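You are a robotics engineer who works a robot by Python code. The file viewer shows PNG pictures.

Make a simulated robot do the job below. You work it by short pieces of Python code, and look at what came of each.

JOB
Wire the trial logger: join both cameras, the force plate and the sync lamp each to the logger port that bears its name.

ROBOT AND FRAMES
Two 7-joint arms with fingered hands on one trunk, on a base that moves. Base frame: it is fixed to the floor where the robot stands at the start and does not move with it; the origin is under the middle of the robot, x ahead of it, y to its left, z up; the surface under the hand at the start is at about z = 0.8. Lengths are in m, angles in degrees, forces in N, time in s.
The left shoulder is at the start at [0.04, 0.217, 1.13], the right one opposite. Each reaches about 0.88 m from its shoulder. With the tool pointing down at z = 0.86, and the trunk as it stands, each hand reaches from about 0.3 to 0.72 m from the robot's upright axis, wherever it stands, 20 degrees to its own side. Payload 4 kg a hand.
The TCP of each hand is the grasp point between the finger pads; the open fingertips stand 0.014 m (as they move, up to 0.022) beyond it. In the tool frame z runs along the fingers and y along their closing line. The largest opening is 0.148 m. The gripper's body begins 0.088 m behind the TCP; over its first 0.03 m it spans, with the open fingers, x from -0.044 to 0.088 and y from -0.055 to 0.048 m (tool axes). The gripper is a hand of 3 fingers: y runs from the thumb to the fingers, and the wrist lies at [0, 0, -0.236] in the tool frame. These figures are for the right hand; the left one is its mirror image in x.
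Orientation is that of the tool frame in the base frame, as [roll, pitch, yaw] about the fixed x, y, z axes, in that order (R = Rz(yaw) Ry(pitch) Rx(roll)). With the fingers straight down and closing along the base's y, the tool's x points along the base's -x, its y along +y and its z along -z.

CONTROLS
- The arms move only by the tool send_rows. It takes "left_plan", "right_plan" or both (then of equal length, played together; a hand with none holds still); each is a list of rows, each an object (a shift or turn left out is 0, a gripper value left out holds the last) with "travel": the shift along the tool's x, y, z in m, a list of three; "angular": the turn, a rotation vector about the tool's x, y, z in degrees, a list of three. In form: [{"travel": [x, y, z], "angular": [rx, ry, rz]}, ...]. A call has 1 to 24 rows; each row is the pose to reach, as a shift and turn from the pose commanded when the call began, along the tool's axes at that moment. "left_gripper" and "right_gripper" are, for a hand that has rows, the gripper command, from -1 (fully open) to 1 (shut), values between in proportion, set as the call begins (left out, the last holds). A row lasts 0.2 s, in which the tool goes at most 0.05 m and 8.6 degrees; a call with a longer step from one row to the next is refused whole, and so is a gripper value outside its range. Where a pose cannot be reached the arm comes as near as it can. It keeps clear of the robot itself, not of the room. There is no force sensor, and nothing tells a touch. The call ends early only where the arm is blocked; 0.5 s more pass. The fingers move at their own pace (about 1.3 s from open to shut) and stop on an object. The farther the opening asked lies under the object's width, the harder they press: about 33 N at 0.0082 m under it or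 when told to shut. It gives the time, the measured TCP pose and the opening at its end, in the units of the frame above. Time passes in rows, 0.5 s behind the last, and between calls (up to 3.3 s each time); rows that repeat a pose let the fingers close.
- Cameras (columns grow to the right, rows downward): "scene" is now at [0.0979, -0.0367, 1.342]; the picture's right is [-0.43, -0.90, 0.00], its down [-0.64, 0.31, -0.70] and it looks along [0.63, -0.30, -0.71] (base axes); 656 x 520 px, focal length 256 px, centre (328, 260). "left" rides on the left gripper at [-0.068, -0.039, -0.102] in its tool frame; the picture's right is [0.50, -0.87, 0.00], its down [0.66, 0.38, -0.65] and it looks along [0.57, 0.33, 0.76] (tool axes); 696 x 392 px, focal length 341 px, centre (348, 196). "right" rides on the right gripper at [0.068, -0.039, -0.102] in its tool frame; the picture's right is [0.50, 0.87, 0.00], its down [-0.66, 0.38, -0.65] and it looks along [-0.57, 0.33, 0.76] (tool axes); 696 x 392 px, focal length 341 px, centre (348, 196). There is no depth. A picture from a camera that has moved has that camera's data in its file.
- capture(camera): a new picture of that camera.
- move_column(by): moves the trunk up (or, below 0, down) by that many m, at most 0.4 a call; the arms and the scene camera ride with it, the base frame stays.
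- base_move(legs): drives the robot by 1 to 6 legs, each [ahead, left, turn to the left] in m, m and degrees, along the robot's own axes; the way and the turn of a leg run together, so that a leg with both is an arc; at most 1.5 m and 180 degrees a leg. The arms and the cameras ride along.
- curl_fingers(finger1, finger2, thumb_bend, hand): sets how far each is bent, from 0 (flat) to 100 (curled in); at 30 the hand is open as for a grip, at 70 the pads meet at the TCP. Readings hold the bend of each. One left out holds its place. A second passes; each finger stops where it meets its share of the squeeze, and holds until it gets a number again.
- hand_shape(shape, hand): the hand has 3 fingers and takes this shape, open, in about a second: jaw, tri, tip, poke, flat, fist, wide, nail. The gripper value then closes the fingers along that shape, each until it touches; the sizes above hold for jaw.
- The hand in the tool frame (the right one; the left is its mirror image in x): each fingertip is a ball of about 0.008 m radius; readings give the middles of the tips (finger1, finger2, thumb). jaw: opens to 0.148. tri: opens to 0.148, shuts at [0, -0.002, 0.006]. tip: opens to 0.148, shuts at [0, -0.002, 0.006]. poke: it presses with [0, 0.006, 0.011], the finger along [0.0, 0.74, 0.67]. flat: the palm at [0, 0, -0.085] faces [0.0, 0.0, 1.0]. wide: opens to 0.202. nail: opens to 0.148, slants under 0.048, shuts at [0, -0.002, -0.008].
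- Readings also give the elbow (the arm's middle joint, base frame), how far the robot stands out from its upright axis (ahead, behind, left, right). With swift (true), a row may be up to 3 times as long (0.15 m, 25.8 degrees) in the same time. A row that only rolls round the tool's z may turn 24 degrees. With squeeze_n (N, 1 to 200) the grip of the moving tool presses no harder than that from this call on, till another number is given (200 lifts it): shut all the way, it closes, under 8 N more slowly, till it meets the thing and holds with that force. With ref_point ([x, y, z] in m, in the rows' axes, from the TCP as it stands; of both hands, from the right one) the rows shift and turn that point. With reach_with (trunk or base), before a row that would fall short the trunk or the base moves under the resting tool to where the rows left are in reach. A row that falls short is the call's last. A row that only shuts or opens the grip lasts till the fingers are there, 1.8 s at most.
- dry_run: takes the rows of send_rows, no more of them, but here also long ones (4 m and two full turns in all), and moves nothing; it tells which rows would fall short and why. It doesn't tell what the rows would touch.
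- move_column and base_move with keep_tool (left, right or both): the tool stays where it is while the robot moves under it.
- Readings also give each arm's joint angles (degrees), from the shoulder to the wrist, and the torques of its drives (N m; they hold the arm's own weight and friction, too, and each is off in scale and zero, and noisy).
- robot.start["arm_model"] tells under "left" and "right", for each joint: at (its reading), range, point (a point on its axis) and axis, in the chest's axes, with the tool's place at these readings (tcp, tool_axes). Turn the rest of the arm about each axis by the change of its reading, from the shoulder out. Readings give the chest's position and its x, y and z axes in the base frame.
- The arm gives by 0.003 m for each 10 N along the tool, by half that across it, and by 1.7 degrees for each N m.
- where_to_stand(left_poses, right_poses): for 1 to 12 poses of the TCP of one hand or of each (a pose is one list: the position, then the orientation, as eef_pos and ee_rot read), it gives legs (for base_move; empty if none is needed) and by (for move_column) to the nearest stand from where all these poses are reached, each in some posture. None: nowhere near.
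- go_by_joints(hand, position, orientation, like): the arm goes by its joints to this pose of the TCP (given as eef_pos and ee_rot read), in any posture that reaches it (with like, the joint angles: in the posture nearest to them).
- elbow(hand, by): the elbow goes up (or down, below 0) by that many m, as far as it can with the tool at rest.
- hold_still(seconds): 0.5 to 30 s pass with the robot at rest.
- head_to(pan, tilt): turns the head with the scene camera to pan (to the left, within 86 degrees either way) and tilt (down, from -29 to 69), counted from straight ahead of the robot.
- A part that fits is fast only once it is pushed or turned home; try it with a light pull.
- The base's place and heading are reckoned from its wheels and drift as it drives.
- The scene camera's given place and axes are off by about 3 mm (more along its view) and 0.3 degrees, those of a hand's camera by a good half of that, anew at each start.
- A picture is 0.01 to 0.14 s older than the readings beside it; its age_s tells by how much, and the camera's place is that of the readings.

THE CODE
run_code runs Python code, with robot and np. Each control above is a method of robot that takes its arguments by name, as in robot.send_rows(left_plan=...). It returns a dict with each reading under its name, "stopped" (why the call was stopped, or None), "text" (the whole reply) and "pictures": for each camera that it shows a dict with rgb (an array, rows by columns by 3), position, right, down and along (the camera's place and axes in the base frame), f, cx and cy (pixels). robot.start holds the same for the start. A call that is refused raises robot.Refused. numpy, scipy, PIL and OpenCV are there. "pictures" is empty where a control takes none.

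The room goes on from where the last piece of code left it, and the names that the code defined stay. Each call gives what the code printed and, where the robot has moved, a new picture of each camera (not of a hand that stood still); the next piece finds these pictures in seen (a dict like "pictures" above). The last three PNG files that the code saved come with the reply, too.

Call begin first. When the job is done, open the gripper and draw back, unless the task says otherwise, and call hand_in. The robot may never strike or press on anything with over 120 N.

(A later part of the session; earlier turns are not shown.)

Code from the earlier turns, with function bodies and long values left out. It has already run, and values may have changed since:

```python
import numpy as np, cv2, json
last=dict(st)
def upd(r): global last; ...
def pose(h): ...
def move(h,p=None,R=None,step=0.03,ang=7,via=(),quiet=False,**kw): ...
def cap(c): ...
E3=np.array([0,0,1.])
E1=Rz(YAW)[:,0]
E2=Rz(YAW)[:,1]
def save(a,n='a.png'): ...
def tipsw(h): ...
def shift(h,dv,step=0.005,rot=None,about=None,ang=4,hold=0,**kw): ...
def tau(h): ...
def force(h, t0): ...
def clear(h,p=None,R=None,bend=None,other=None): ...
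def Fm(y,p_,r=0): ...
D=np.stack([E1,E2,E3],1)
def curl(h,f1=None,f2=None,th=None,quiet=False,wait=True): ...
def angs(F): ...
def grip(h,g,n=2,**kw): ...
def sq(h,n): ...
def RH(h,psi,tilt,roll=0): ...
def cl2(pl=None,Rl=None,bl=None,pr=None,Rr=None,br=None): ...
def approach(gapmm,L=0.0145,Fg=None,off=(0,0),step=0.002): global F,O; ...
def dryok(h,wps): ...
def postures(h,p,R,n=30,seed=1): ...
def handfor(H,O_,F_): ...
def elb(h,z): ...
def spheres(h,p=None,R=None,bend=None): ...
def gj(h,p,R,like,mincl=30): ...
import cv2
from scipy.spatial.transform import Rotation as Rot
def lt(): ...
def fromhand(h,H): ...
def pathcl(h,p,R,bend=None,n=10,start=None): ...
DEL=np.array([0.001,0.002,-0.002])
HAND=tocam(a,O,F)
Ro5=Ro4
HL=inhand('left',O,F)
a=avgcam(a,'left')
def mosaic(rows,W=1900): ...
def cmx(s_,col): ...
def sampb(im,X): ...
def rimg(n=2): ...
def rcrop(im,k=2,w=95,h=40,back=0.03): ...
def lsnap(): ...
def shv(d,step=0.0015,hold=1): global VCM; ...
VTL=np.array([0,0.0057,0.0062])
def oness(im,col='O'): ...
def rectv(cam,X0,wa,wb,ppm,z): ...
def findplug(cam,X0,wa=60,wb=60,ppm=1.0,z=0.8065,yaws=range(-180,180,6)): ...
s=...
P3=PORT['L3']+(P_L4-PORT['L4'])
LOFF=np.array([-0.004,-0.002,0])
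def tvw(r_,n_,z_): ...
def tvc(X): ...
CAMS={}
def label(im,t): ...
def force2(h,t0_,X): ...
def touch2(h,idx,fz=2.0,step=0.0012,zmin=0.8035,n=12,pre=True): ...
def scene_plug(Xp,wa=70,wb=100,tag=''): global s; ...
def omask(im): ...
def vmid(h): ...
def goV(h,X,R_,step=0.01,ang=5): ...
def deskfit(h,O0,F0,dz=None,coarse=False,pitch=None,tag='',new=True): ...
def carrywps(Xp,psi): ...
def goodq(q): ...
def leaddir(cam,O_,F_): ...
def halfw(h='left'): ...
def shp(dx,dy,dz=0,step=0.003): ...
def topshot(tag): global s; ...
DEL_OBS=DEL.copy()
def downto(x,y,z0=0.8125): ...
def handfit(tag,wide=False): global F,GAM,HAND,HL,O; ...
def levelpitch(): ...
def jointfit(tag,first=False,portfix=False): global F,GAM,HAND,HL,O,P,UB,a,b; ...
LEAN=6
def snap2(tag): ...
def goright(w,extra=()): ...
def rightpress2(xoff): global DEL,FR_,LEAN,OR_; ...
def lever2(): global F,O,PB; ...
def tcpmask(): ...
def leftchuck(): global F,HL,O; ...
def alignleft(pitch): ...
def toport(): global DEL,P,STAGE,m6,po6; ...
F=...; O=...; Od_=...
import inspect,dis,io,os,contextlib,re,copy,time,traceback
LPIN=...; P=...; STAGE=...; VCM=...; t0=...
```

View /workdir/runs/start0/vb.png

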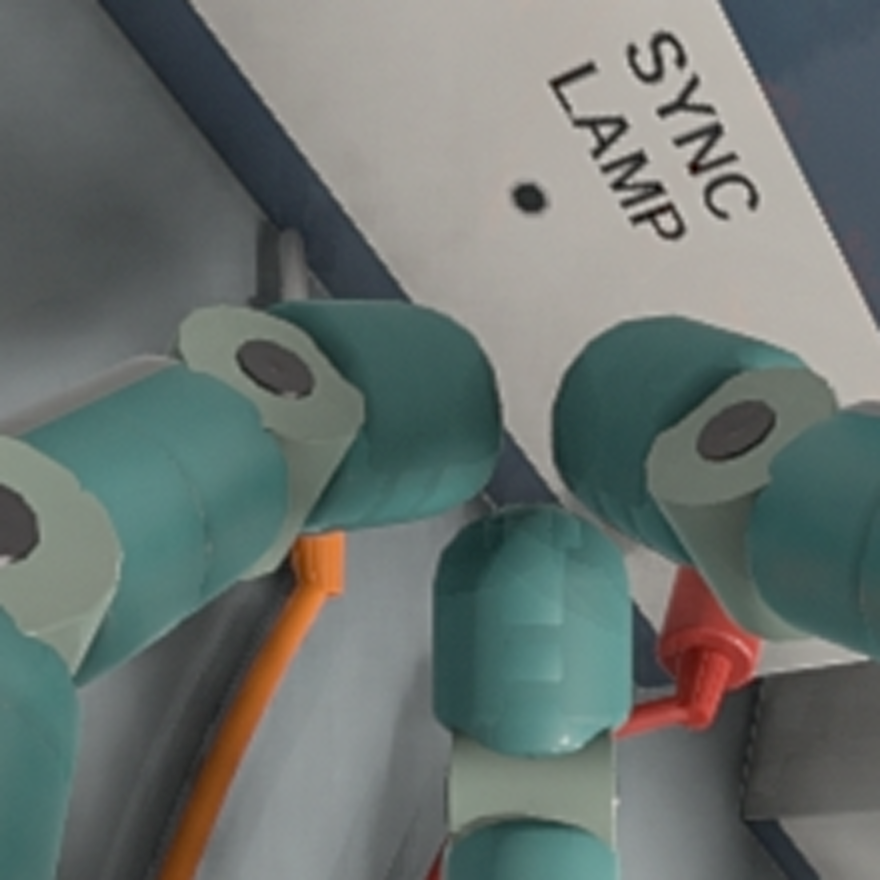

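```python
TW=time.time();TOPS=[];OVS=[];SNAP=[];FRS=[];LFS=[];BIG=[];SUMM=[];XV=[];ZB=0.0;DL=0
MREF=(omask(a['rgb'])[0]>0.5)[105:195,305:400]
HLREF=(np.array([-0.0005,-0.005,0.0262]),HL[1].copy());HANDREF=(HAND[0].copy(),HAND[1].copy())
try:
    DLEV=np.array(Od_-OR_);DLEV[2]=0
    if np.linalg.norm(DLEV)>0.025: DLEV=np.zeros(3)
except Exception: DLEV=np.zeros(3)
class Lost(Exception): pass
NAN=float('nan')
def say(*x):
    t='## '+' '.join(str(i) for i in x)+' [%d s]'%(time.time()-TW);print(t);SUMM.append(t)
def iou2(m,m0): return float((m&m0).sum()/max(1,(m|m0).sum()))
def trygo(h,w,ex=(),step=0.03,ang=8,mincl=8):
    st=None;cs=[]
    for x in w: cs.append(min(pathcl(h,*x,start=st).values()));st=x
    if min(cs)<mincl: print('  path not clear',h,cs);return False
    if not dryok(h,list(w)+list(ex)): return False
    move(h,*w[-1],via=w[:-1],step=step,ang=ang,quiet=True)
    return bool(np.linalg.norm(pose(h)[0]-w[-1][0])<0.008)
PL=(np.array([0.52,-0.03,0.98]),RH('left',35,55));PM=(np.array([0.53,-0.13,0.96]),RH('left',12,44))
def parkleft():
    if np.linalg.norm(pose('left')[0]-PL[0])<0.01: return
    if tipsw('left')[:,2].min()<0.85: shift('left',E3*0.04+E1*0.012,step=0.01)
    for k in range(2):
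        for w in([PL],[PM,PL]):
            if trygo('left',w,step=0.035): return
        if k==0: elb('left',1.15)
    shift('left',E2*0.12+E3*0.05,step=0.02)
def rightaway2(): shift('right',E3*0.04-E2*0.006,step=0.012);shift('right',-E2*0.064-E1*0.012+E3*0.032,step=0.018)
def parkright():
    p_,R_=pose('right')
    if np.linalg.norm(p_-po6)<0.02: move('right',m6,Ro5,step=0.012,quiet=True);p_=pose('right')[0]
    if np.linalg.norm(p_-m6)<0.02: shift('right',E3*0.07-E1*0.02-E2*0.04,step=0.02)
    elif p_[2]<0.87: shift('right',E3*0.016+Fm(angs(F)[0],0)[:,0]*0.004,step=0.005);rightaway2()
    p_,R_=pose('right');tg=np.array([0.512,-0.55,1.03]) if R_[2,2]>-0.95 else np.array([0.47,-0.46,0.98])
    if np.linalg.norm(p_-tg)>0.01 and not trygo('right',[(tg,R_)],step=0.03,mincl=4): print('right not parked')
def locate(tag):
    global s,O,F
    s=dict(cap('scene'));s['rgb']=((s['rgb'].astype(np.float32)+cap('scene')['rgb'])/2).astype(np.uint8)
    A=findplug(s,tvw(-135,20,0),175,160,yaws=range(-102,64,5));B=findplug(s,tvw(-135,20,0),175,160,yaws=range(66,258,6))
    O_,F_,sc_=B if B[2]>A[2]+0.08 else A
    im=label(rectv(s,tvw(-30,30,0),175,315,1.0,0.803)[0],tag+' %.2f'%sc_)
    for t_ in(0,-0.028):
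        c=tvc(O_+F_[:,0]*t_);cv2.circle(im,(int(c[0]+345),int(c[1]+145)),3,(0,255,0),1)
    TOPS.append(im);O,F=O_+LOFF,F_;say('located',tag,np.round(tvc(O)),round(angs(F)[0]),'score %.2f %.2f'%(A[2],B[2]));return sc_
def autohook():
    im,X=rectv(s,tvw(-60,75,0),130,230,1.0,0.803);mo=oness(im)>0.3;mr=oness(im,'R')>0.3
    n_,lab=cv2.connectedComponents(cv2.dilate(mo.astype(np.uint8),np.ones((7,7),np.uint8)));big_=1+int(np.argmax([(lab==k).sum() for k in range(1,n_)]));ml_=mo&(lab==big_)
    ii,jj=np.mgrid[0:260,0:460];R_=jj-289.5;N_=ii-54.5;u=np.array([-0.8,0.6])
    sco=np.where(ml_,R_*u[0]+N_*u[1],-1e9);i,j=np.unravel_index(sco.argmax(),sco.shape);c=np.array([R_[i,j],N_[i,j]])
    hull=np.zeros(mo.shape,np.uint8);cv2.fillConvexPoly(hull,cv2.convexHull(np.ascontiguousarray(np.stack(np.nonzero(ml_)[::-1],1).astype(np.int32))),1)
    dt=cv2.distanceTransform((~(mo|mr)).astype(np.uint8),cv2.DIST_L2,3);dc=np.hypot(R_-c[0],N_-c[1])
    sco=np.where((hull>0)&(dc<70),np.minimum(dt,20)-0.15*dc,-1e9);i,j=np.unravel_index(sco.argmax(),sco.shape);st=np.array([R_[i,j],N_[i,j]]);assert dt[i,j]>9,'no room in the bow'
    end=np.array([-215.,178])
    if (end-c)@u<25: end=np.array([c[0]-40,min(182,c[1]+15)])
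    print('  auto hook',st,c,end);return [st,c,(c+end)/2,end]
def hook(PT,ngoal=52):
    curl('left',68,68,32,quiet=True);tht=np.array(last['left_fingertips'])[2];PT=np.array(PT,float);done=False
    for cut in(0,1):
        for hd in(105,90,120):
            Rh=RH('left',hd,110);Q=PT[:len(PT)-cut];hp=lambda q_,z_: tvw(q_[0],q_[1],z_)+LOFF-Rh@tht
            if trygo('left',[(np.array([0.51,-0.21,0.97]),RH('left',50,65)),(hp(Q[0],0.89),Rh)],[(hp(q_,0.811),Rh) for q_ in Q],step=0.035,mincl=15): done=True;break
        if done: break
    assert done,'no hook pose'
    move('left',hp(Q[0],0.8165),Rh,step=0.012,quiet=True)
    touch2('left',[2],step=0.0013,zmin=0.8025);shift('left',[0,0,0.001])
    SS=np.r_[0,np.cumsum(np.linalg.norm(np.diff(Q,axis=0),axis=1))];at=lambda s_:np.array([np.interp(s_,SS,Q[:,0]),np.interp(s_,SS,Q[:,1])])
    s0=0;lastT=0;out=[]
    while s0<SS[-1]-1:
        ds=min(28 if SS[-1]-s0>70 else 14,SS[-1]-s0);d=at(s0+ds)-at(s0);t_=tau('left');r=shift('left',(-E2*d[0]-E1*d[1])*1e-3,step=0.006);s0+=ds
        F_=force2('left',t_,tipsw('left')[2]);O_,F2,sc_=scene_plug(tvw(-135,-10,0),130,85,'s%d'%s0)
        out.append('(%d: %d,%d y%d s%.2f F%.0f)'%(s0,*tvc(O_+LOFF),angs(F2)[0],sc_,np.hypot(*F_[:2])))
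        if r.get('stopped') or np.hypot(*F_[:2])>8.5: break
        if sc_>0.7 and abs(angs(F2)[0]+25)<45 and tvc(O_+LOFF)[1]>ngoal: break
        if s0-lastT>70 and SS[-1]-s0>20: touch2('left',[2],fz=3,step=0.0008,zmin=0.8025,n=4,pre=False);shift('left',[0,0,0.0012]);lastT=s0
    say('hook',hd,cut,' '.join(out))
    shift('left',(E1-E2)*0.005+E3*0.002,step=0.004);shift('left',E3*0.08,step=0.012);parkleft()
def pickposes(O_,psi,pit=47):
    F_=Fm(psi,0);Oz=np.r_[O_[:2],0.8063];cv=np.array([0,0.012,0.006]);R_=RH('left',psi,pit);R2=RH('left',psi,38)
    hov=(Oz-F_[:,0]*0.014+E3*0.032-R_@cv,R_);dn=(Oz-F_[:,0]*0.03+E3*0.002-R_@cv,R_);up=(Oz-F_[:,0]*0.024+E3*0.030-R2@VTL,R2)
    md=(np.r_[(Oz[:2]+(P3-E1*0.06)[:2])/2-Fm(psi/2,0)[:2,0]*0.024,0.872],RH('left',psi/2,28))
    return hov,dn,up,[md,(P3-E1*0.065+E3*0.03,RH('left',0,22)),(P3-E1*0.056,RH('left',0,18)),(P3-E1*0.036,RH('left',0,18))]
def hoverleft():
    psi=angs(F)[0];assert -105<psi<45,'heading';curl('left',62,62,58,quiet=True);fw=float(np.clip((tvc(O)[1]+15)*1e-3,0,0.05))
    for rnd in range(2):
        for pit,full in((47,True),(47,False),(57,False),(66,False)):
            hov,dn,up,rest=pickposes(O,psi,pit);pre=(hov[0]+E1*fw+E3*0.06,RH('left',psi*0.7,42));ex=[dn]+rest if full else [dn]
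            for w in([PM,pre,hov],[PM,carrywps(O,psi)[0],hov]):
                if trygo('left',w,ex,step=0.022,ang=6): say('hover',pit,full,last['left_joint angles']);return pit
        if rnd==0: elb('left',1.17)
    hov,dn,up,rest=pickposes(O,psi,50);hi=hov[0]+E3*0.07+E1*fw
    for t in sorted([t for t in postures('left',hi,hov[1]) if t[2][2]>0.97],key=lambda t:-t[1])[:3]:
        if gj('left',hi,hov[1],t[0],mincl=20) and trygo('left',[hov],[dn],step=0.015): return 50
    assert False,'no hover pose'
def refind2(pit):
    global O,F
    good=False
    for k in range(3):
        goV('left',np.r_[O[:2],0.8063]-F[:,0]*0.014+E3*0.018,RH('left',angs(F)[0],pit),step=0.005)
        O1,F1,q=deskfit('left',O,F,coarse=True,tag='find');good=q[0]>0.72 and q[1]<0.25 and q[2]>280
        if good:
            d=np.linalg.norm((O1-O)[:2]);dy=abs(angs(F1)[0]-angs(F)[0]);O,F=O1,F1
            if d<0.009 and dy<12: break
        else:
            O1,F1,sc_=findplug(CAMS['left'],O-F[:,0]*0.014,75,75,ppm=1.5);print('  wide',np.round(tvc(O1)),angs(F1)[0],sc_)
            assert sc_>0.5 and -100<angs(F1)[0]<45,'not found';O,F=O1,F1
    assert good,'no fit'
    return leaddir(CAMS['left'],O,F)
def polyobs(pts):
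    pts=np.array(pts,float);o=[]
    for A,B in zip(pts[:-1],pts[1:]):
        for t in np.linspace(0,1,6):
            c=A+(B-A)*t;o.append(np.r_[tvw(c[0],c[1],0.8+c[2]*1e-3),c[3]*1e-3])
    return o
OBS2=np.array(polyobs([(-65,-121,41,7.5),(-65,-101,41,7.5),(-65,-88,41,4),(-67,-76,32,2)])+polyobs([(-193,-121,41,8),(-193,-101,41,8),(-193,-88,41,4),(-192,-76,32,2)])+polyobs([(80,-121,41,7.5),(80,-101,41,7.5),(80,-88,41,4)]))
def leverclear(O_,psi,dl):
    e1=Fm(psi,0)[:,0];Rr=RH('right',psi+dl,96.3);Oz=np.r_[O_[:2],0.8063];m=99
    for x_,z_,b_ in((28,55,61),(28,42,61),(28,30,61),(27,16,61),(26,2,61),(10,13,72),(10,2,72),(29,17,72),(29,35,72)):
        p_=Oz+e1*x_*1e-3+E3*z_*1e-3-Rr@np.array([0,0.0132 if b_==61 else 0.004,0.0062]);bd=(b_,b_,0)
        c=clear('right',p_,Rr,bd,other=np.zeros((1,4)));c.pop('desk');S=spheres('right',p_,Rr,bd)
        m=min(m,min(c.values()),1e3*(np.linalg.norm(S[:,None,:3]-OBS2[None,:,:3],axis=2)-S[:,None,3]-OBS2[None,:,3]).min())
    return float(m)
def relocate2(sh_,psf,pit):
    global O,F
    alignleft(pit);curl('left',64.2,64.2,58,quiet=True)
    O1,F1,q=deskfit('left',O,F,tag='over')
    if goodq(q): O,F=O1,F1
    downto(-14,0);sq('left',8);curl('left',69.3,69.3,None,quiet=True);w0=halfw()
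    Vc=O-F[:,0]*0.012;pc=angs(F)[0];Ff=Fm(psf,0);Of=tvw(sh_[0],sh_[1],0.8063)
    for back in(0.026,0.012):
        d=Of-Ff[:,0]*back-Vc;d[2]=0;shift('left',d,step=0.004,rot=[0,0,psf-pc],about=vmid('left'),ang=3);Vc=Vc+d;pc=psf
    say('relocated, pinch %.1f -> %.1f'%(w0,halfw()));curl('left',63,63,None,quiet=True)
    O,F=Of,Ff;shp(-2,0,15,0.004)
def rightpress2(xoff):
    global DEL,OR_,FR_,LEAN
    psi=angs(F)[0];e1=Fm(psi,0)[:,0];e2=Fm(psi,0)[:,1];far=pose('right')[1][2,2]>-0.95
    if far or last['right_bend'][2]>8:
        curl('right',58,58,None,quiet=True);curl('right',None,None,0,quiet=True);upd(robot.hold_still(seconds=1.5))
        th=np.array(last['right_fingertips'])[2]*1e3;LEAN=float(np.clip(np.degrees((5-th[2]-5.5)/(2-th[1])),2,7));print('  thumb',np.round(th),'lean %.1f'%LEAN)
    curl('right',61,61,None,quiet=True)
    Rr=RH('right',psi+DL,90+LEAN);cv_=np.mean(last['right_fingertips'][:2],0);X=np.r_[O[:2],0.8063]+e1*(0.028 if DLEV.any() else 0.034)+E3*0.03-DLEV
    w=([(np.array([0.50,-0.46,1.0]),RH('right',40,75))] if far else [])+([(X+e1*0.008-E2*0.04+E3*0.10-Rr@cv_,Rr)] if vmid('right')[2]>0.87 else [])+[(X-Rr@cv_,Rr)]
    goright(w,[(X-e1*0.022-E3*0.03-Rr@cv_,Rr)])
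    for k in range(3):
        OR_,FR_,q=deskfit('right',O-DLEV,F,coarse=True,tag='high');ok=q[0]>0.6 and q[2]>200 and abs(angs(FR_)[0]-psi)<15 and np.linalg.norm((O-DLEV-OR_)[:2])<0.022
        if ok: break
        if k<2: shift('right',-e2*0.005-E3*0.007,step=0.005)
    assert ok,'right sees no plug'
    d=OR_+e1*0.026-vmid('right');d[2]=0;shift('right',d,step=0.005);shift('right',[0,0,0.8135-vmid('right')[2]],step=0.005)
    touch2('right',[0,1],fz=2.4,step=0.0013,zmin=0.802);shift('right',[0,0,0.0008])
    OR_,FR_,q=deskfit('right',OR_,FR_,dz=0.0027,tag='down');assert q[0]>0.6 and q[2]>200
    p_,R_=pose('right');rel_=p_-OR_+E3*0.011;DEL=O-OR_
    shift('right',E3*0.011,step=0.004);sq('right',12);curl('right',68,68,None,quiet=True);curl('right',72.5,72.5,None)
    d=e1*xoff*1e-3+E3*0.0118-rel_-R_@np.mean(last['right_fingertips'][:2],0);p_,R_=pose('right')
    c=cl2(pr=p_+d,Rr=R_),cl2(pr=p_+d-E3*0.009,Rr=R_);print('  DEL',np.round(DEL*1e3,1),[(float(t[0]),t[1],t[2]) for t in c])
    if min(c[0][0],c[1][0])<-6: shp(-3,0)
    shift('right',d,step=0.003);snap2('over pin')
    r_=touch2('right',[0,1],fz=2.6,step=0.0014,zmin=0.802,n=11);snap2('press');return r_
def lever2():
    global O,F,PB
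    for att,xo in enumerate((9.7,8.0)):
        if att:
            shift('right',E3*0.014+Fm(angs(F)[0],0)[:,0]*0.014,step=0.003);O,F,q=deskfit('left',O,Fm(angs(F)[0],0),dz=0.0031,coarse=True,tag='again')
            v=(vmid('left')-O)@F*1e3
            if not goodq(q) or abs(v[1])>7 or leverclear(O,angs(F)[0],DL)<1: rightaway2();F=Fm(angs(F)[0],0);return False
        _,Fb_,q=deskfit('left',O,F,dz=0.0031,pitch=0,tag='base',new=False);PB=float(np.clip(angs(Fb_)[1],-3,3));OVS.pop()
        t0r,fz_=rightpress2(xo);O,F,q=deskfit('left',O,F,dz=0.0031,pitch=-8,tag='press')
        if angs(F)[1]-PB>-11:
            sq('right',20);curl('right',75.5,75.5,None);shift('right',[0,0,-0.0012]);snap2('press2');O,F,q=deskfit('left',O,F,dz=0.0031,pitch=-8,tag='press2')
        say('lever pitch %.1f'%(angs(F)[1]-PB))
        if angs(F)[1]-PB<-7.5: return True
    shift('right',E3*0.014+Fm(angs(F)[0],0)[:,0]*0.016,step=0.003);rightaway2();F=Fm(angs(F)[0],0);return False
def liftcheck(rightaway):
    shift('left',[0,0,0.013],step=0.0015,hold=5);snap2('lift');m1=tcpmask();ok=handfit('lift',True);lt()
    if rightaway: rightaway2()
    shift('left',[0,0,0.016],step=0.003,hold=8);snap2('lift2');m2=tcpmask();iou=iou2(m1,m2);ir=iou2(m2,MREF)
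    ok=handfit('lift2',True);say('lift: same %.2f, like the last chuck %.2f, px %d, fit'%(iou,ir,m2.sum()),ok)
    if not((iou>0.45 and m2.sum()>250) or (ok and iou>0.3)): return 'lost'
    return 'good' if (ir>0.5 or (ok and ir>0.25)) else 'odd'
def leftdown():
    global O,F
    alignleft(47);curl('left',63,63,65.3,quiet=True);downto(-30,0)
    for k in range(2):
        O,F,q=deskfit('left',O,F,dz=0.0031,coarse=True,tag='down');assert goodq(q),'down fit'
        v=(vmid('left')-O)@F*1e3
        if k or (abs(v[0]+30)<2 and abs(v[1])<1.3): break
        shp(np.clip(-30-v[0],-6,6),np.clip(-v[1],-5,5),0,0.0015)
def fetch(first=None,tmax=1100,tries=4):
    global O,F,STAGE,DL
    for att in range(tries):
        if time.time()-TW>tmax: break
        STAGE='on desk';res='error';parkright()
        if att or first is None: parkleft()
        locate('try%d'%att)
        for k in range(3):
            if tvc(O)[1]>-35 and not(first is not None and att==0 and k==0): break
            hook(first if (first is not None and att==0 and k==0) else autohook());locate('hooked')
        assert tvc(O)[1]>-70,'still at the face'
        pit=hoverleft();STAGE='hover'
        try:
            for k in range(3):
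                th=refind2(pit);psi=angs(F)[0];hov,dn,up,rest=pickposes(O,psi);lok=dryok('left',[dn,up])
                cs=[(dl,round(leverclear(O,psi,dl),1)) for dl in((0,-5,5) if k==0 else (0,-5,5,-10,10))];ch=[dl for dl,c in cs if c>=5]
                say('plug',np.round(tvc(O)),round(psi),'lead',th,'left ok',lok,cs)
                if ch and (lok or k==2) and -68<psi<-10 and (th is None or abs(th)>=(118 if k<2 else 95)): DL=ch[0];break
                assert k<2,'no good place'
                relocate2((-114,62),-42 if k==0 else -48,pit);pit=47
            leftdown();STAGE='left down'
            res=leftchuck() if lever2() else 'flat'
        except AssertionError: print(traceback.format_exc()[-500:])
        say('pick-up',att,res)
        if res=='good': STAGE='held';return
        if res=='odd':
            shift('left',[0,0,-max(0,vmid('left')[2]-0.816)],step=0.003)
        if pose('right')[0][2]<0.87: parkright()
        curl('left',62,62,58,quiet=True)
    assert False,'no pick-up'
def fitj(tag,first=False,portfix=False):
    for k in range(2):
        ok,tip=jointfit(tag,first,portfix)
        if ok: XV.append(float(((tipsw('left')[:2]-O)@F[:,0]).mean()*1e3));return tip
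    if iou2(tcpmask(),MHELD)<0.2: raise Lost('at the fit')
    assert False,'joint fit failed'
def toport2():
    global P,DEL,STAGE,HL,HAND,GAM,O,F,MHELD,XV
    P=P3.copy();DEL=DEL_OBS.copy();MHELD=tcpmask();XV=[]
    if iou2(MHELD,MREF)>0.5: HL=HLREF;HAND=HANDREF;GAM=17.6;O,F=fromhand('left',HL)
    curl('right',60,60,67,quiet=True);curl('right',68,68,None,quiet=True);p_,R_=pose('right')
    goright([(p_+E3*0.06-E2*0.03,R_),(m6+E3*0.05-E1*0.015,Ro5),(m6,Ro5)],[(po6,Ro5)])
    O1=O.copy();ps=angs(F)[0];STAGE='carry'
    for k in range(4):
        pg=levelpitch()
        X,ypr=[(np.r_[O1[:2],0.856],(ps,min(-4,GAM-33))),(np.r_[(O1[:2]+(P-E1*0.06)[:2])/2,0.864],(ps/2,min(-4,GAM-29))),(P-E1*0.042+E3*0.024,(0,pg-5)),(P-E1*0.031-E3*LPIN*np.sin(np.radians(pg)),(0,pg))][k]
        p_,R_=handfor(HL,X,Fm(*ypr));c=pathcl('left',p_,R_);assert min(c.values())>1,c
        if not dryok('left',[(p_,R_)]):
            if k==0: continue
            elb('left',1.16);assert dryok('left',[(p_,R_)]),'carry reach'
        move('left',p_,R_,step=0.004,ang=2.5,quiet=True);m=tcpmask();io_=iou2(m,MHELD);print('  carry',k,'same %.2f'%io_,last['left_joint angles'])
        if io_<0.5:
            if not handfit('carry%d'%k,True): raise Lost('in the carry')
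            MHELD=m
    snap2('at port');STAGE='at port'
    assert cl2(pr=po6,Rr=Ro5)[0]>2 and dryok('right',[(po6,Ro5)]);move('right',po6,Ro5,step=0.01,quiet=True)
    tip=fitj('far',True);STAGE='observed';assert np.abs(tip[1:]).max()<20
    for k in range(3):
        approach(8.5,L=LPIN,Fg=Fm(0,levelpitch()));tip=fitj('8mm')
        if abs(angs(F)[0])<2.5 and abs(angs(F)[1]-levelpitch())<2.5 and np.abs(tip[1:]).max()<4: break
    approach(4.2,L=LPIN);say('at the port, gam %.0f'%GAM,np.round(angs(F)[:2],1))
def side(tag,st=20):
    im=rimg(1);gs=np.arange(1.5,-45,-0.1);vals=[];zb=NAN
    for z_ in(-2.5,-1,0.5):
        ab=cmx(sampb(im,P+np.outer(gs,E1)*1e-3-E2*5.3e-3+E3*z_*1e-3),'O')>0.5
        k=next((k for k in range(len(ab)-22) if ab[k:k+22].all()),None)
        if k is not None: vals.append(-gs[k])
    g=float(np.median(vals)) if len(vals)>=2 else NAN
    if np.isfinite(g):
        zz=np.arange(11,-26,-0.2);t=[]
        for dx_ in(-2,0,2):
            ab=cmx(sampb(im,P-E1*(g+st+dx_)*1e-3+np.outer(zz,E3)*1e-3),'O')>0.5
            k=next((k for k in range(len(ab)-6) if ab[k:k+6].all()),None)
            if k is not None: t.append(zz[k])
        if t: zb=float(np.median(t))-5.5-ZB
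    FRS.append(label(rcrop(im,h=48),'%s g%.1f z%.1f V%.0f,%.0f'%(tag,g,zb,VCM[0],VCM[2])));return g,zb
def sway(): T=np.array(last['left_fingertips'])*1e3;return float(T[0,1]-T[1,1])
def hpitch(): return float(np.degrees(np.arcsin(-pose('left')[1][2,2])))
def vpred(d,an):
    p_,R_=pose('left');c=p_+R_@VTL;Q=Rot.from_rotvec(-np.radians(an)*E2).as_matrix();return c+Q@(p_-c)+D@np.array(d,float)*1e-3,Q@R_
def vmove(d,an=0,step=0.002):
    global VCM
    d=np.array(d,float)
    if abs(an)<0.3: return shv(d,step=step)
    p_,R_=pose('left');r=shift('left',D@d*1e-3,step=step,rot=-an*E2,about=p_+R_@VTL,ang=1.5,hold=1);VCM=VCM+d;return r
def centre():
    for k in range(4):
        tip=fitj('c%d'%k,portfix=True);e=float(np.hypot(tip[1],tip[2]));dx=float(np.clip(-4.0-tip[0],-3,3));dx=dx if abs(dx)>1.2 else 0.0
        if e<0.55 and dx==0: break
        gain=0.9 if e>1.2 else 0.7;shv([dx,-gain*tip[1],-gain*tip[2]]);tip=np.array([tip[0]+dx,tip[1]*(1-gain),tip[2]*(1-gain)])
        if e<1.0 and dx==0: break
    return tip
def enter():
    global VCM,t0,ZB
    for att in range(3):
        tip=centre();yaw,pit=np.radians(angs(F)[:2]);xv=float(np.clip(np.mean(XV[-5:]),-28,-14));ZB=0.0
        g0,zb=side('start',4);assert 14<g0<21.5,g0
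        if np.isfinite(zb): ZB=float(np.clip(zb-(tip[2]-17*np.sin(pit)),-1.2,1.2))
        VCM=np.array([xv-g0,tip[1]-(13-xv)*np.sin(yaw),tip[2]-(13-xv)*np.sin(pit)-4.3]);print('  VCM',np.round(VCM,1),'xv',np.round(XV,1),'ZB %.1f'%ZB)
        t0=tau('left');x0=VCM[0];sw0=sway();gmin=g0;why='stall';lat=np.zeros(2);out=[]
        for i in range(26):
            r=shv(np.r_[1.0 if gmin>11.3 else 0.8,lat]);F_=force('left',t0);f=-F_[0];g,zb=side('in',4);lag=(VCM[0]-x0)-(g0-g);sw=sway()-sw0
            out.append('(%.1f g%.1f F%.1f,%.0f,%.0f s%.1f w%.1f)'%(VCM[0],g,f,F_[1],F_[2],sw,halfw()))
            lat=np.clip(0.15*np.sign(F_[1:])*np.maximum(np.abs(F_[1:])-1.5,0),-0.4,0.4)
            if not np.isfinite(g) or (g>gmin+1.1 and gmin<12) or halfw()>12.2 or abs(sw)>7: why='popped';break
            gmin=min(g,gmin)
            if g>11.9 and lag>2.4 and VCM[0]-x0>g0-13+1.5: why='face';break
            if abs(sw)>3: why='sway';break
            if r.get('stopped') or f>7.5 or lag>2.5+0.55*max(f+2,2.5): why='stall';break
            if g<5 or (tipsw('left')[2]-P)@E1>-0.017: why='deep';break
        say('enter',why,' '.join(out));lt();lsnap()
        if why=='popped' and gmin<12: return g,why
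        if not np.isfinite(g): raise Lost('at the entry')
        if g<11.3: return g,why
        shv([x0-VCM[0],0,0])
    assert False,'pin does not go in'
def hang(g,why):
    global VCM
    if why=='popped':
        curl('left',62,62,60,quiet=True);g,zb=side('popped');lsnap()
        if not g<12.6: raise Lost('popped')
        return g,zb
    shallow=g>7.5
    if shallow and why!='sway': shv([0.6,0,-1.2],step=0.001)
    curl('left',None,None,66.5,quiet=True,wait=False);curl('left',None,None,61,quiet=True,wait=False)
    g,zb0=side('thumb off');z0=VCM[2];zp=zb0;out=['(g%.1f z%.1f V%.1f)'%(g,zb0,z0)];bad=False
    for k in range(7):
        shv([0.5 if shallow else 0,0,-2],step=0.001);g,zb=side('low');gain=(zb-zb0)+(z0-VCM[2]);out.append('(g%.1f z%.1f V%.1f)'%(g,zb,VCM[2]))
        if not np.isfinite(g): say('hang',' '.join(out));raise Lost('in the lowering')
        if g>12.1 or zb<-12.5: bad=True;break
        if gain>2.6 and zp-zb<0.9: break
        zp=zb
    say('hang',' '.join(out),'bad' if bad else '');lsnap()
    if bad:
        shv([1.0,0,z0-VCM[2]],step=0.0015);curl('left',None,None,66.8,quiet=True);curl('left',None,None,68.4,quiet=True);g,zb=side('held again',4);lsnap()
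        if not np.isfinite(g): raise Lost('after the lowering')
        return None
    return g,zb
def catch(g,zb):
    for att in range(3):
        if not np.isfinite(zb): zb=-7.0 if g>7.5 else -2.5
        zt=zb*(g+38)/(g+20)
        if max(last['left_bend'][:2])>66.5: curl('left',66,66,None,quiet=True,wait=False)
        d=np.array([-(g+39.5-1.5*att),0,zt-8-1.5*att])-VCM;hp=hpitch();an=None
        for lift in(0,1,2,3):
            for pt in(10,12,14,16,18,20):
                if clear('left',*vpred(d+[0,0,lift],hp-pt),bend=(69,69,61))['desk']>=1: an=hp-pt;break
            if an is not None: break
        if an is None: an=hp-20
        d[2]+=lift
        if not dryok('left',[vpred(d,an)]): an=0
        if d[2]<-1.5: shv([0,0,d[2]*0.6]);d[2]*=0.4
        vmove(d,an,step=0.003);g,zb=side('behind');out=['(g%.1f z%.1f V%.1f,%.1f p%.0f)'%(g,zb,VCM[0],VCM[2],hpitch())]
        if not np.isfinite(g): raise Lost('moving back')
        curl('left',68,68,None,quiet=True,wait=False);curl('left',69.7,69.7,None,quiet=True,wait=False);g,zb=side('vee');lsnap()
        for k in range(12):
            out.append('(g%.1f z%.1f V%.1f)'%(g,zb,VCM[2]))
            if not np.isfinite(g): say('catch',' '.join(out));raise Lost('in the lift')
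            if (zb>-0.9 and VCM[2]>=-6.0) or (zb>0.3 and VCM[2]>=-8.5) or VCM[2]>=-1.7 or (not np.isfinite(zb) and VCM[2]>=-5.4): break
            dz=float(np.clip(-1.3*zb,0.9,2.6)) if zb<=-0.9 else float(np.clip(-5.3-VCM[2],0.6,1.8));dz=min(dz,-1.5-VCM[2]);an=0
            if k<2 and hpitch()>11:
                an=min(2.5,hpitch()-10)
                if clear('left',*vpred([0,0,dz],an))['desk']<1: an=0
            vmove([0.2,0,dz],an,step=0.0013);g,zb=side('lift')
        say('catch',' '.join(out),'pitch %.0f'%hpitch());lsnap()
        if not zb<-2.6:
            sq('left',10);curl('left',None,None,67,quiet=True,wait=False);curl('left',None,None,69.0,quiet=True);g,zb=side('cage',17);lt();lsnap();return g
    assert False,'tail not caught'
def drive(tag,step,n,fmax,over_,xcap=-18.5):
    lat=np.zeros(2);out=[];sw0=sway()
    for i in range(n):
        r=shv(np.r_[step,lat]);F_=force('left',t0);f=-F_[0];g,zb=side(tag,17);sw=sway()-sw0
        out.append('(%.1f g%.1f z%.1f F%.0f,%.0f,%.0f s%.0f)'%(VCM[0],g,zb,f,F_[1],F_[2],sw))
        lat=np.clip(0.15*np.sign(F_[1:])*np.maximum(np.abs(F_[1:])-1.5,0),-0.5,0.5)
        if g>7 and abs(zb)>1.2: lat[1]=np.clip(-0.35*zb,-0.7,0.7)
        if not g<13.2 or r.get('stopped') or f>fmax or np.linalg.norm(F_[1:])>9 or VCM[0]>min(xcap,-(g+over_)) or (g<1.1 and f>15) or (g>8.5 and abs(sw)>6): break
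    say(tag,' '.join(out));lt();lsnap();return g,f
def knob2(g):
    global t0
    grip('left',1.0,n=8,squeeze_n=33)
    shv([-(g+60)-VCM[0],-VCM[1],0],step=0.006);shv([0,0,-4.5-VCM[2]],step=0.005);t0=tau('left')
    g,f=drive('knob',1.5,30,25,32,-35)
    shv([-20,0,2],step=0.004);shv([-8,0,42],step=0.008);return side('clear')[0]
def seat():
    global t0,STAGE
    t0=tau('left');g,f=drive('tail',1.2,24,11,21)
    if not np.isfinite(g): raise Lost('in the tail push')
    if 8.5<g<12.8 and halfw()<10.6 and f>8:
        g,f=drive('tail2',1.0,7,15,18)
        if not np.isfinite(g): raise Lost('in the tail push')
    if g>8.5: shv([-min(4,0.3*max(f,0)),0,0]);side('stuck');STAGE='stuck';return g
    STAGE='half in'
    if not(g<1.1 and f>15):
        shv([-min(6,0.45*max(f+2,1)),0,0]);sq('left',22);curl('left',69.7,69.7,69.0,quiet=True)
        g,f=drive('home',1.3,24,22,15)
    shv([-min(11,0.55*max(f+2,2)),0,0],step=0.002);curl('left',63,63,61,quiet=True);g,zb=side('free')
    shv([-12,0,3],step=0.004);shv([-10,0,42],step=0.008);g,zb=side('clear');say('gap after the tail push %.1f'%g)
    for k in range(2):
        if 1.1<g<9: g=knob2(g);say('gap after the knob %.1f'%g)
    if not np.isfinite(g): raise Lost('after the push')
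    STAGE='home' if g<=1.1 else 'not flush';return g
def finish():
    BIG.append(rcrop(rimg(3),k=5,w=64,h=45,back=0.02));lsnap()
    shift('left',-E1*0.02+E3*0.05+E2*0.11,step=0.02);parkright();parkleft();grip('left',-1,n=7);grip('right',-1,n=7)
def withdraw():
    curl('left',63,63,60,quiet=True);shv([-14,0,4],step=0.004);shv([-14,0,45],step=0.008);shift('left',-E1*0.01+E3*0.05+E2*0.11,step=0.02);parkright();parkleft()
def insert():
    global STAGE
    g,why=enter();STAGE='pin in';res=hang(g,why)
    if res is None: STAGE='held again';return
    STAGE='hanging';catch(*res);STAGE='caught';seat()
    if STAGE=='home': finish()
def sheets(stem):
    def sheet(L,n,per,name):
        for j in range(0,len(L),per):
            try: save(mosaic([L[k:min(k+n,j+per)] for k in range(j,min(len(L),j+per),n)]),'%s_%s%d.png'%(stem,name,j//per))
            except Exception: print(traceback.format_exc()[-200:])
        print(name,-(-len(L)//per),end='; ')
    sheet(OVS,5,20,'fit');sheet(SNAP,6,24,'snap');sheet(LFS,4,12,'left');sheet(TOPS,3,12,'top');sheet(FRS,5,35,'side');sheet(BIG,3,6,'big')
with open('notes/logB.txt','w',buffering=1) as LOGF:
    with contextlib.redirect_stdout(LOGF):
        try:
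            print('DLEV',np.round(DLEV*1e3,1),'MREF',MREF.sum())
            fetch(first=[(-62,95),(-115,133),(-168,160),(-215,178)]);toport2();insert()
        except Lost as e_:
            say('LOST',e_,'at',STAGE);STAGE='lost'
            try: withdraw();locate('after the loss')
            except Exception: print(traceback.format_exc()[-500:])
        except Exception: say('ERROR at',STAGE,traceback.format_exc()[-700:])
try: topshot('end')
except Exception: pass
sheets('B');print();print('\n'.join(SUMM)[-6800:])
print('STAGE', STAGE, np.round(VCM,1), last['left_bend'], last['left_joint angles'], last['right_bend'], 'wall', round(time.time()-TW))
```

```text
fit 1; snap 1; left 1; top 1; side 3; big 1; 
## located try0 [-130. -116.] 33 score 1.01 0.96 [9 s]
## hook 105 0 (28: -96,-26 y108 s0.61 F0) (56: -128,60 y-6 s0.65 F2) (84: -109,-74 y-18 s0.65 F3) (112: -200,37 y119 s0.64 F3) (126: -214,44 y126 s0.66 F1) (140: -216,43 y150 s0.66 F5) (154: -101,119 y126 s0.67 F1) (168: -48,80 y-54 s0.66 F2) (175: -49,83 y-54 s0.65 F2) [126 s]
## located hooked [-264.   75.] -32 score 0.97 0.96 [145 s]
## hover 47 True [64.4, 73.4, -78.1, 131.9, 66.3, -56.2, -127.5] [153 s]
## plug [-264.   75.] -40 lead -74 left ok True [(0, 31.5), (-5, 42.4), (5, 20.8)] [157 s]
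## relocated, pinch 10.9 -> 9.9 [222 s]
## plug [-115.   61.] -37 lead -124 left ok True [(0, 31.1), (-5, 40.8), (5, 21.3), (-10, 50.5), (10, 11.4)] [237 s]
## lever pitch -23.7 [332 s]
## lift: same 0.99, like the last chuck 0.79, px 1592, fit True [480 s]
## pick-up 0 good [480 s]
## at the port, gam 18 [-1.2 -1.7] [599 s]
## enter stall (-35.8 g16.5 F0.8,0,1 s0.0 w9.7) (-34.8 g16.5 F-0.3,-0,-0 s0.0 w9.7) (-33.8 g14.6 F2.6,1,1 s0.0 w9.7) (-32.8 g14.4 F0.8,0,-0 s0.0 w9.7) (-31.8 g13.5 F1.1,1,0 s0.0 w9.7) (-30.8 g12.5 F1.3,1,0 s0.0 w9.7) (-29.8 g11.7 F-0.5,-0,0 s0.0 w9.7) (-28.8 g11.0 F1.8,0,1 s0.0 w9.7) (-28.0 g10.7 F3.1,1,1 s0.0 w9.7) (-27.2 g10.5 F1.6,0,-0 s0.0 w9.7) (-26.4 g10.5 F4.5,1,1 s-1.3 w9.6) (-25.6 g9.9 F5.4,1,1 s-1.3 w9.6) (-24.8 g9.6 F6.2,2,2 s-1.3 w9.6) (-24.0 g9.6 F4.5,1,1 s-1.3 w9.6) (-23.2 g10.3 F1.2,1,-1 s0.4 w8.1) [672 s]
## hang (g10.1 z5.0 V-4.9) (g10.0 z4.8 V-6.9) (g10.2 z3.6 V-8.9) (g10.0 z1.2 V-10.9) (g9.6 z-1.8 V-12.9) (g9.4 z-3.2 V-14.9) (g9.4 z-3.6 V-16.9)  [714 s]
## catch (g9.4 z-4.0 V-48.9,-13.8 p10) (g9.7 z-3.2 V-13.8) (g10.1 z-1.6 V-11.2) (g10.4 z-0.2 V-9.1) (g10.6 z1.6 V-7.3) pitch 10 [754 s]
## tail (-47.1 g9.9 z-1.2 F-0,-1,-1 s0) (-45.9 g10.1 z-1.0 F-1,-0,-1 s-3) (-44.7 g9.9 z1.6 F-1,-1,-0 s2) (-43.5 g9.6 z0.8 F0,-1,-0 s2) (-42.3 g9.0 z0.4 F3,-1,0 s0) (-41.1 g8.6 z-0.8 F2,-1,0 s0) (-39.9 g8.8 z0.8 F2,0,-0 s2) (-38.7 g8.0 z-4.0 F2,1,1 s-3) (-37.5 g8.2 z-3.4 F-1,-0,-1 s5) (-36.3 g8.4 z0.4 F2,-0,-1 s3) (-35.1 g7.3 z-0.8 F3,0,-0 s2) (-33.9 g6.2 z-0.6 F3,0,-1 s2) (-32.7 g5.7 z-1.2 F1,-0,-2 s2) (-31.5 g5.7 z-1.4 F2,-1,-1 s2) (-30.3 g4.5 z-1.2 F4,-1,-1 s1) (-29.1 g3.6 z-1.8 F7,-0,-1 s1) (-27.9 g3.7 z-1.6 F8,-0,-0 s1) (-26.7 g3.0 z-1.6 F10,0,-1 s1) (-25.5 g2.7 z-1.8 F10,-0,-1 s1) (-24.3 g3.4 z-2.7 F3,0,-1 s-0) [864 s]
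## home (-25.2 g4.5 z-3.0 F-0,-3,-2 s-1) (-23.9 g4.1 z-3.2 F0,-3,-2 s-1) (-22.6 g3.9 z-5.4 F2,-4,-2 s-2) (-21.3 g3.3 z-1.4 F-4,-1,-0 s-8) (-20.0 g3.3 z-2.0 F1,1,1 s-10) (-18.7 g3.2 z-2.2 F3,0,2 s-10) (-17.4 g3.0 z-2.0 F7,1,2 s-10) [903 s]
## gap after the tail push 3.6 [922 s]
## knob (-62.1 g3.6 z-1.4 F-0,0,0 s0) (-60.6 g3.6 z-1.4 F2,1,1 s0) (-59.1 g3.6 z-1.4 F0,1,-0 s0) (-57.6 g3.6 z-1.4 F0,1,0 s0) (-56.1 g3.6 z-1.2 F3,1,1 s0) (-54.6 g3.6 z-1.4 F0,0,0 s0) (-53.1 g3.6 z-1.4 F2,1,0 s-0) (-51.6 g3.6 z-1.2 F5,2,1 s-0) (-50.1 g3.0 z-1.6 F7,2,1 s2) (-48.6 g3.0 z-1.4 F6,1,1 s0) (-47.1 g2.8 z-1.6 F7,2,1 s0) (-45.6 g2.3 z-2.0 F10,2,1 s1) (-44.1 g2.0 z-2.0 F13,3,1 s1) (-42.6 g1.9 z-2.0 F14,3,0 s1) (-41.1 g1.8 z-2.0 F14,2,1 s1) (-39.6 g-0.1 z-1.6 F15,3,1 s1) [986 s]
## gap after the knob -0.2 [996 s]
STAGE home [-67.6   0.8  39.5] [30.0, 30.0, 31.0] [90.4, 52.6, -75.4, 126.1, 121.3, -144.8, -22.4] [30.0, 30.0, 30.0] wall 1034
at 4792 s; pictures: scene, right, left, B_side1.png, B_side2.png, B_big0.png
```

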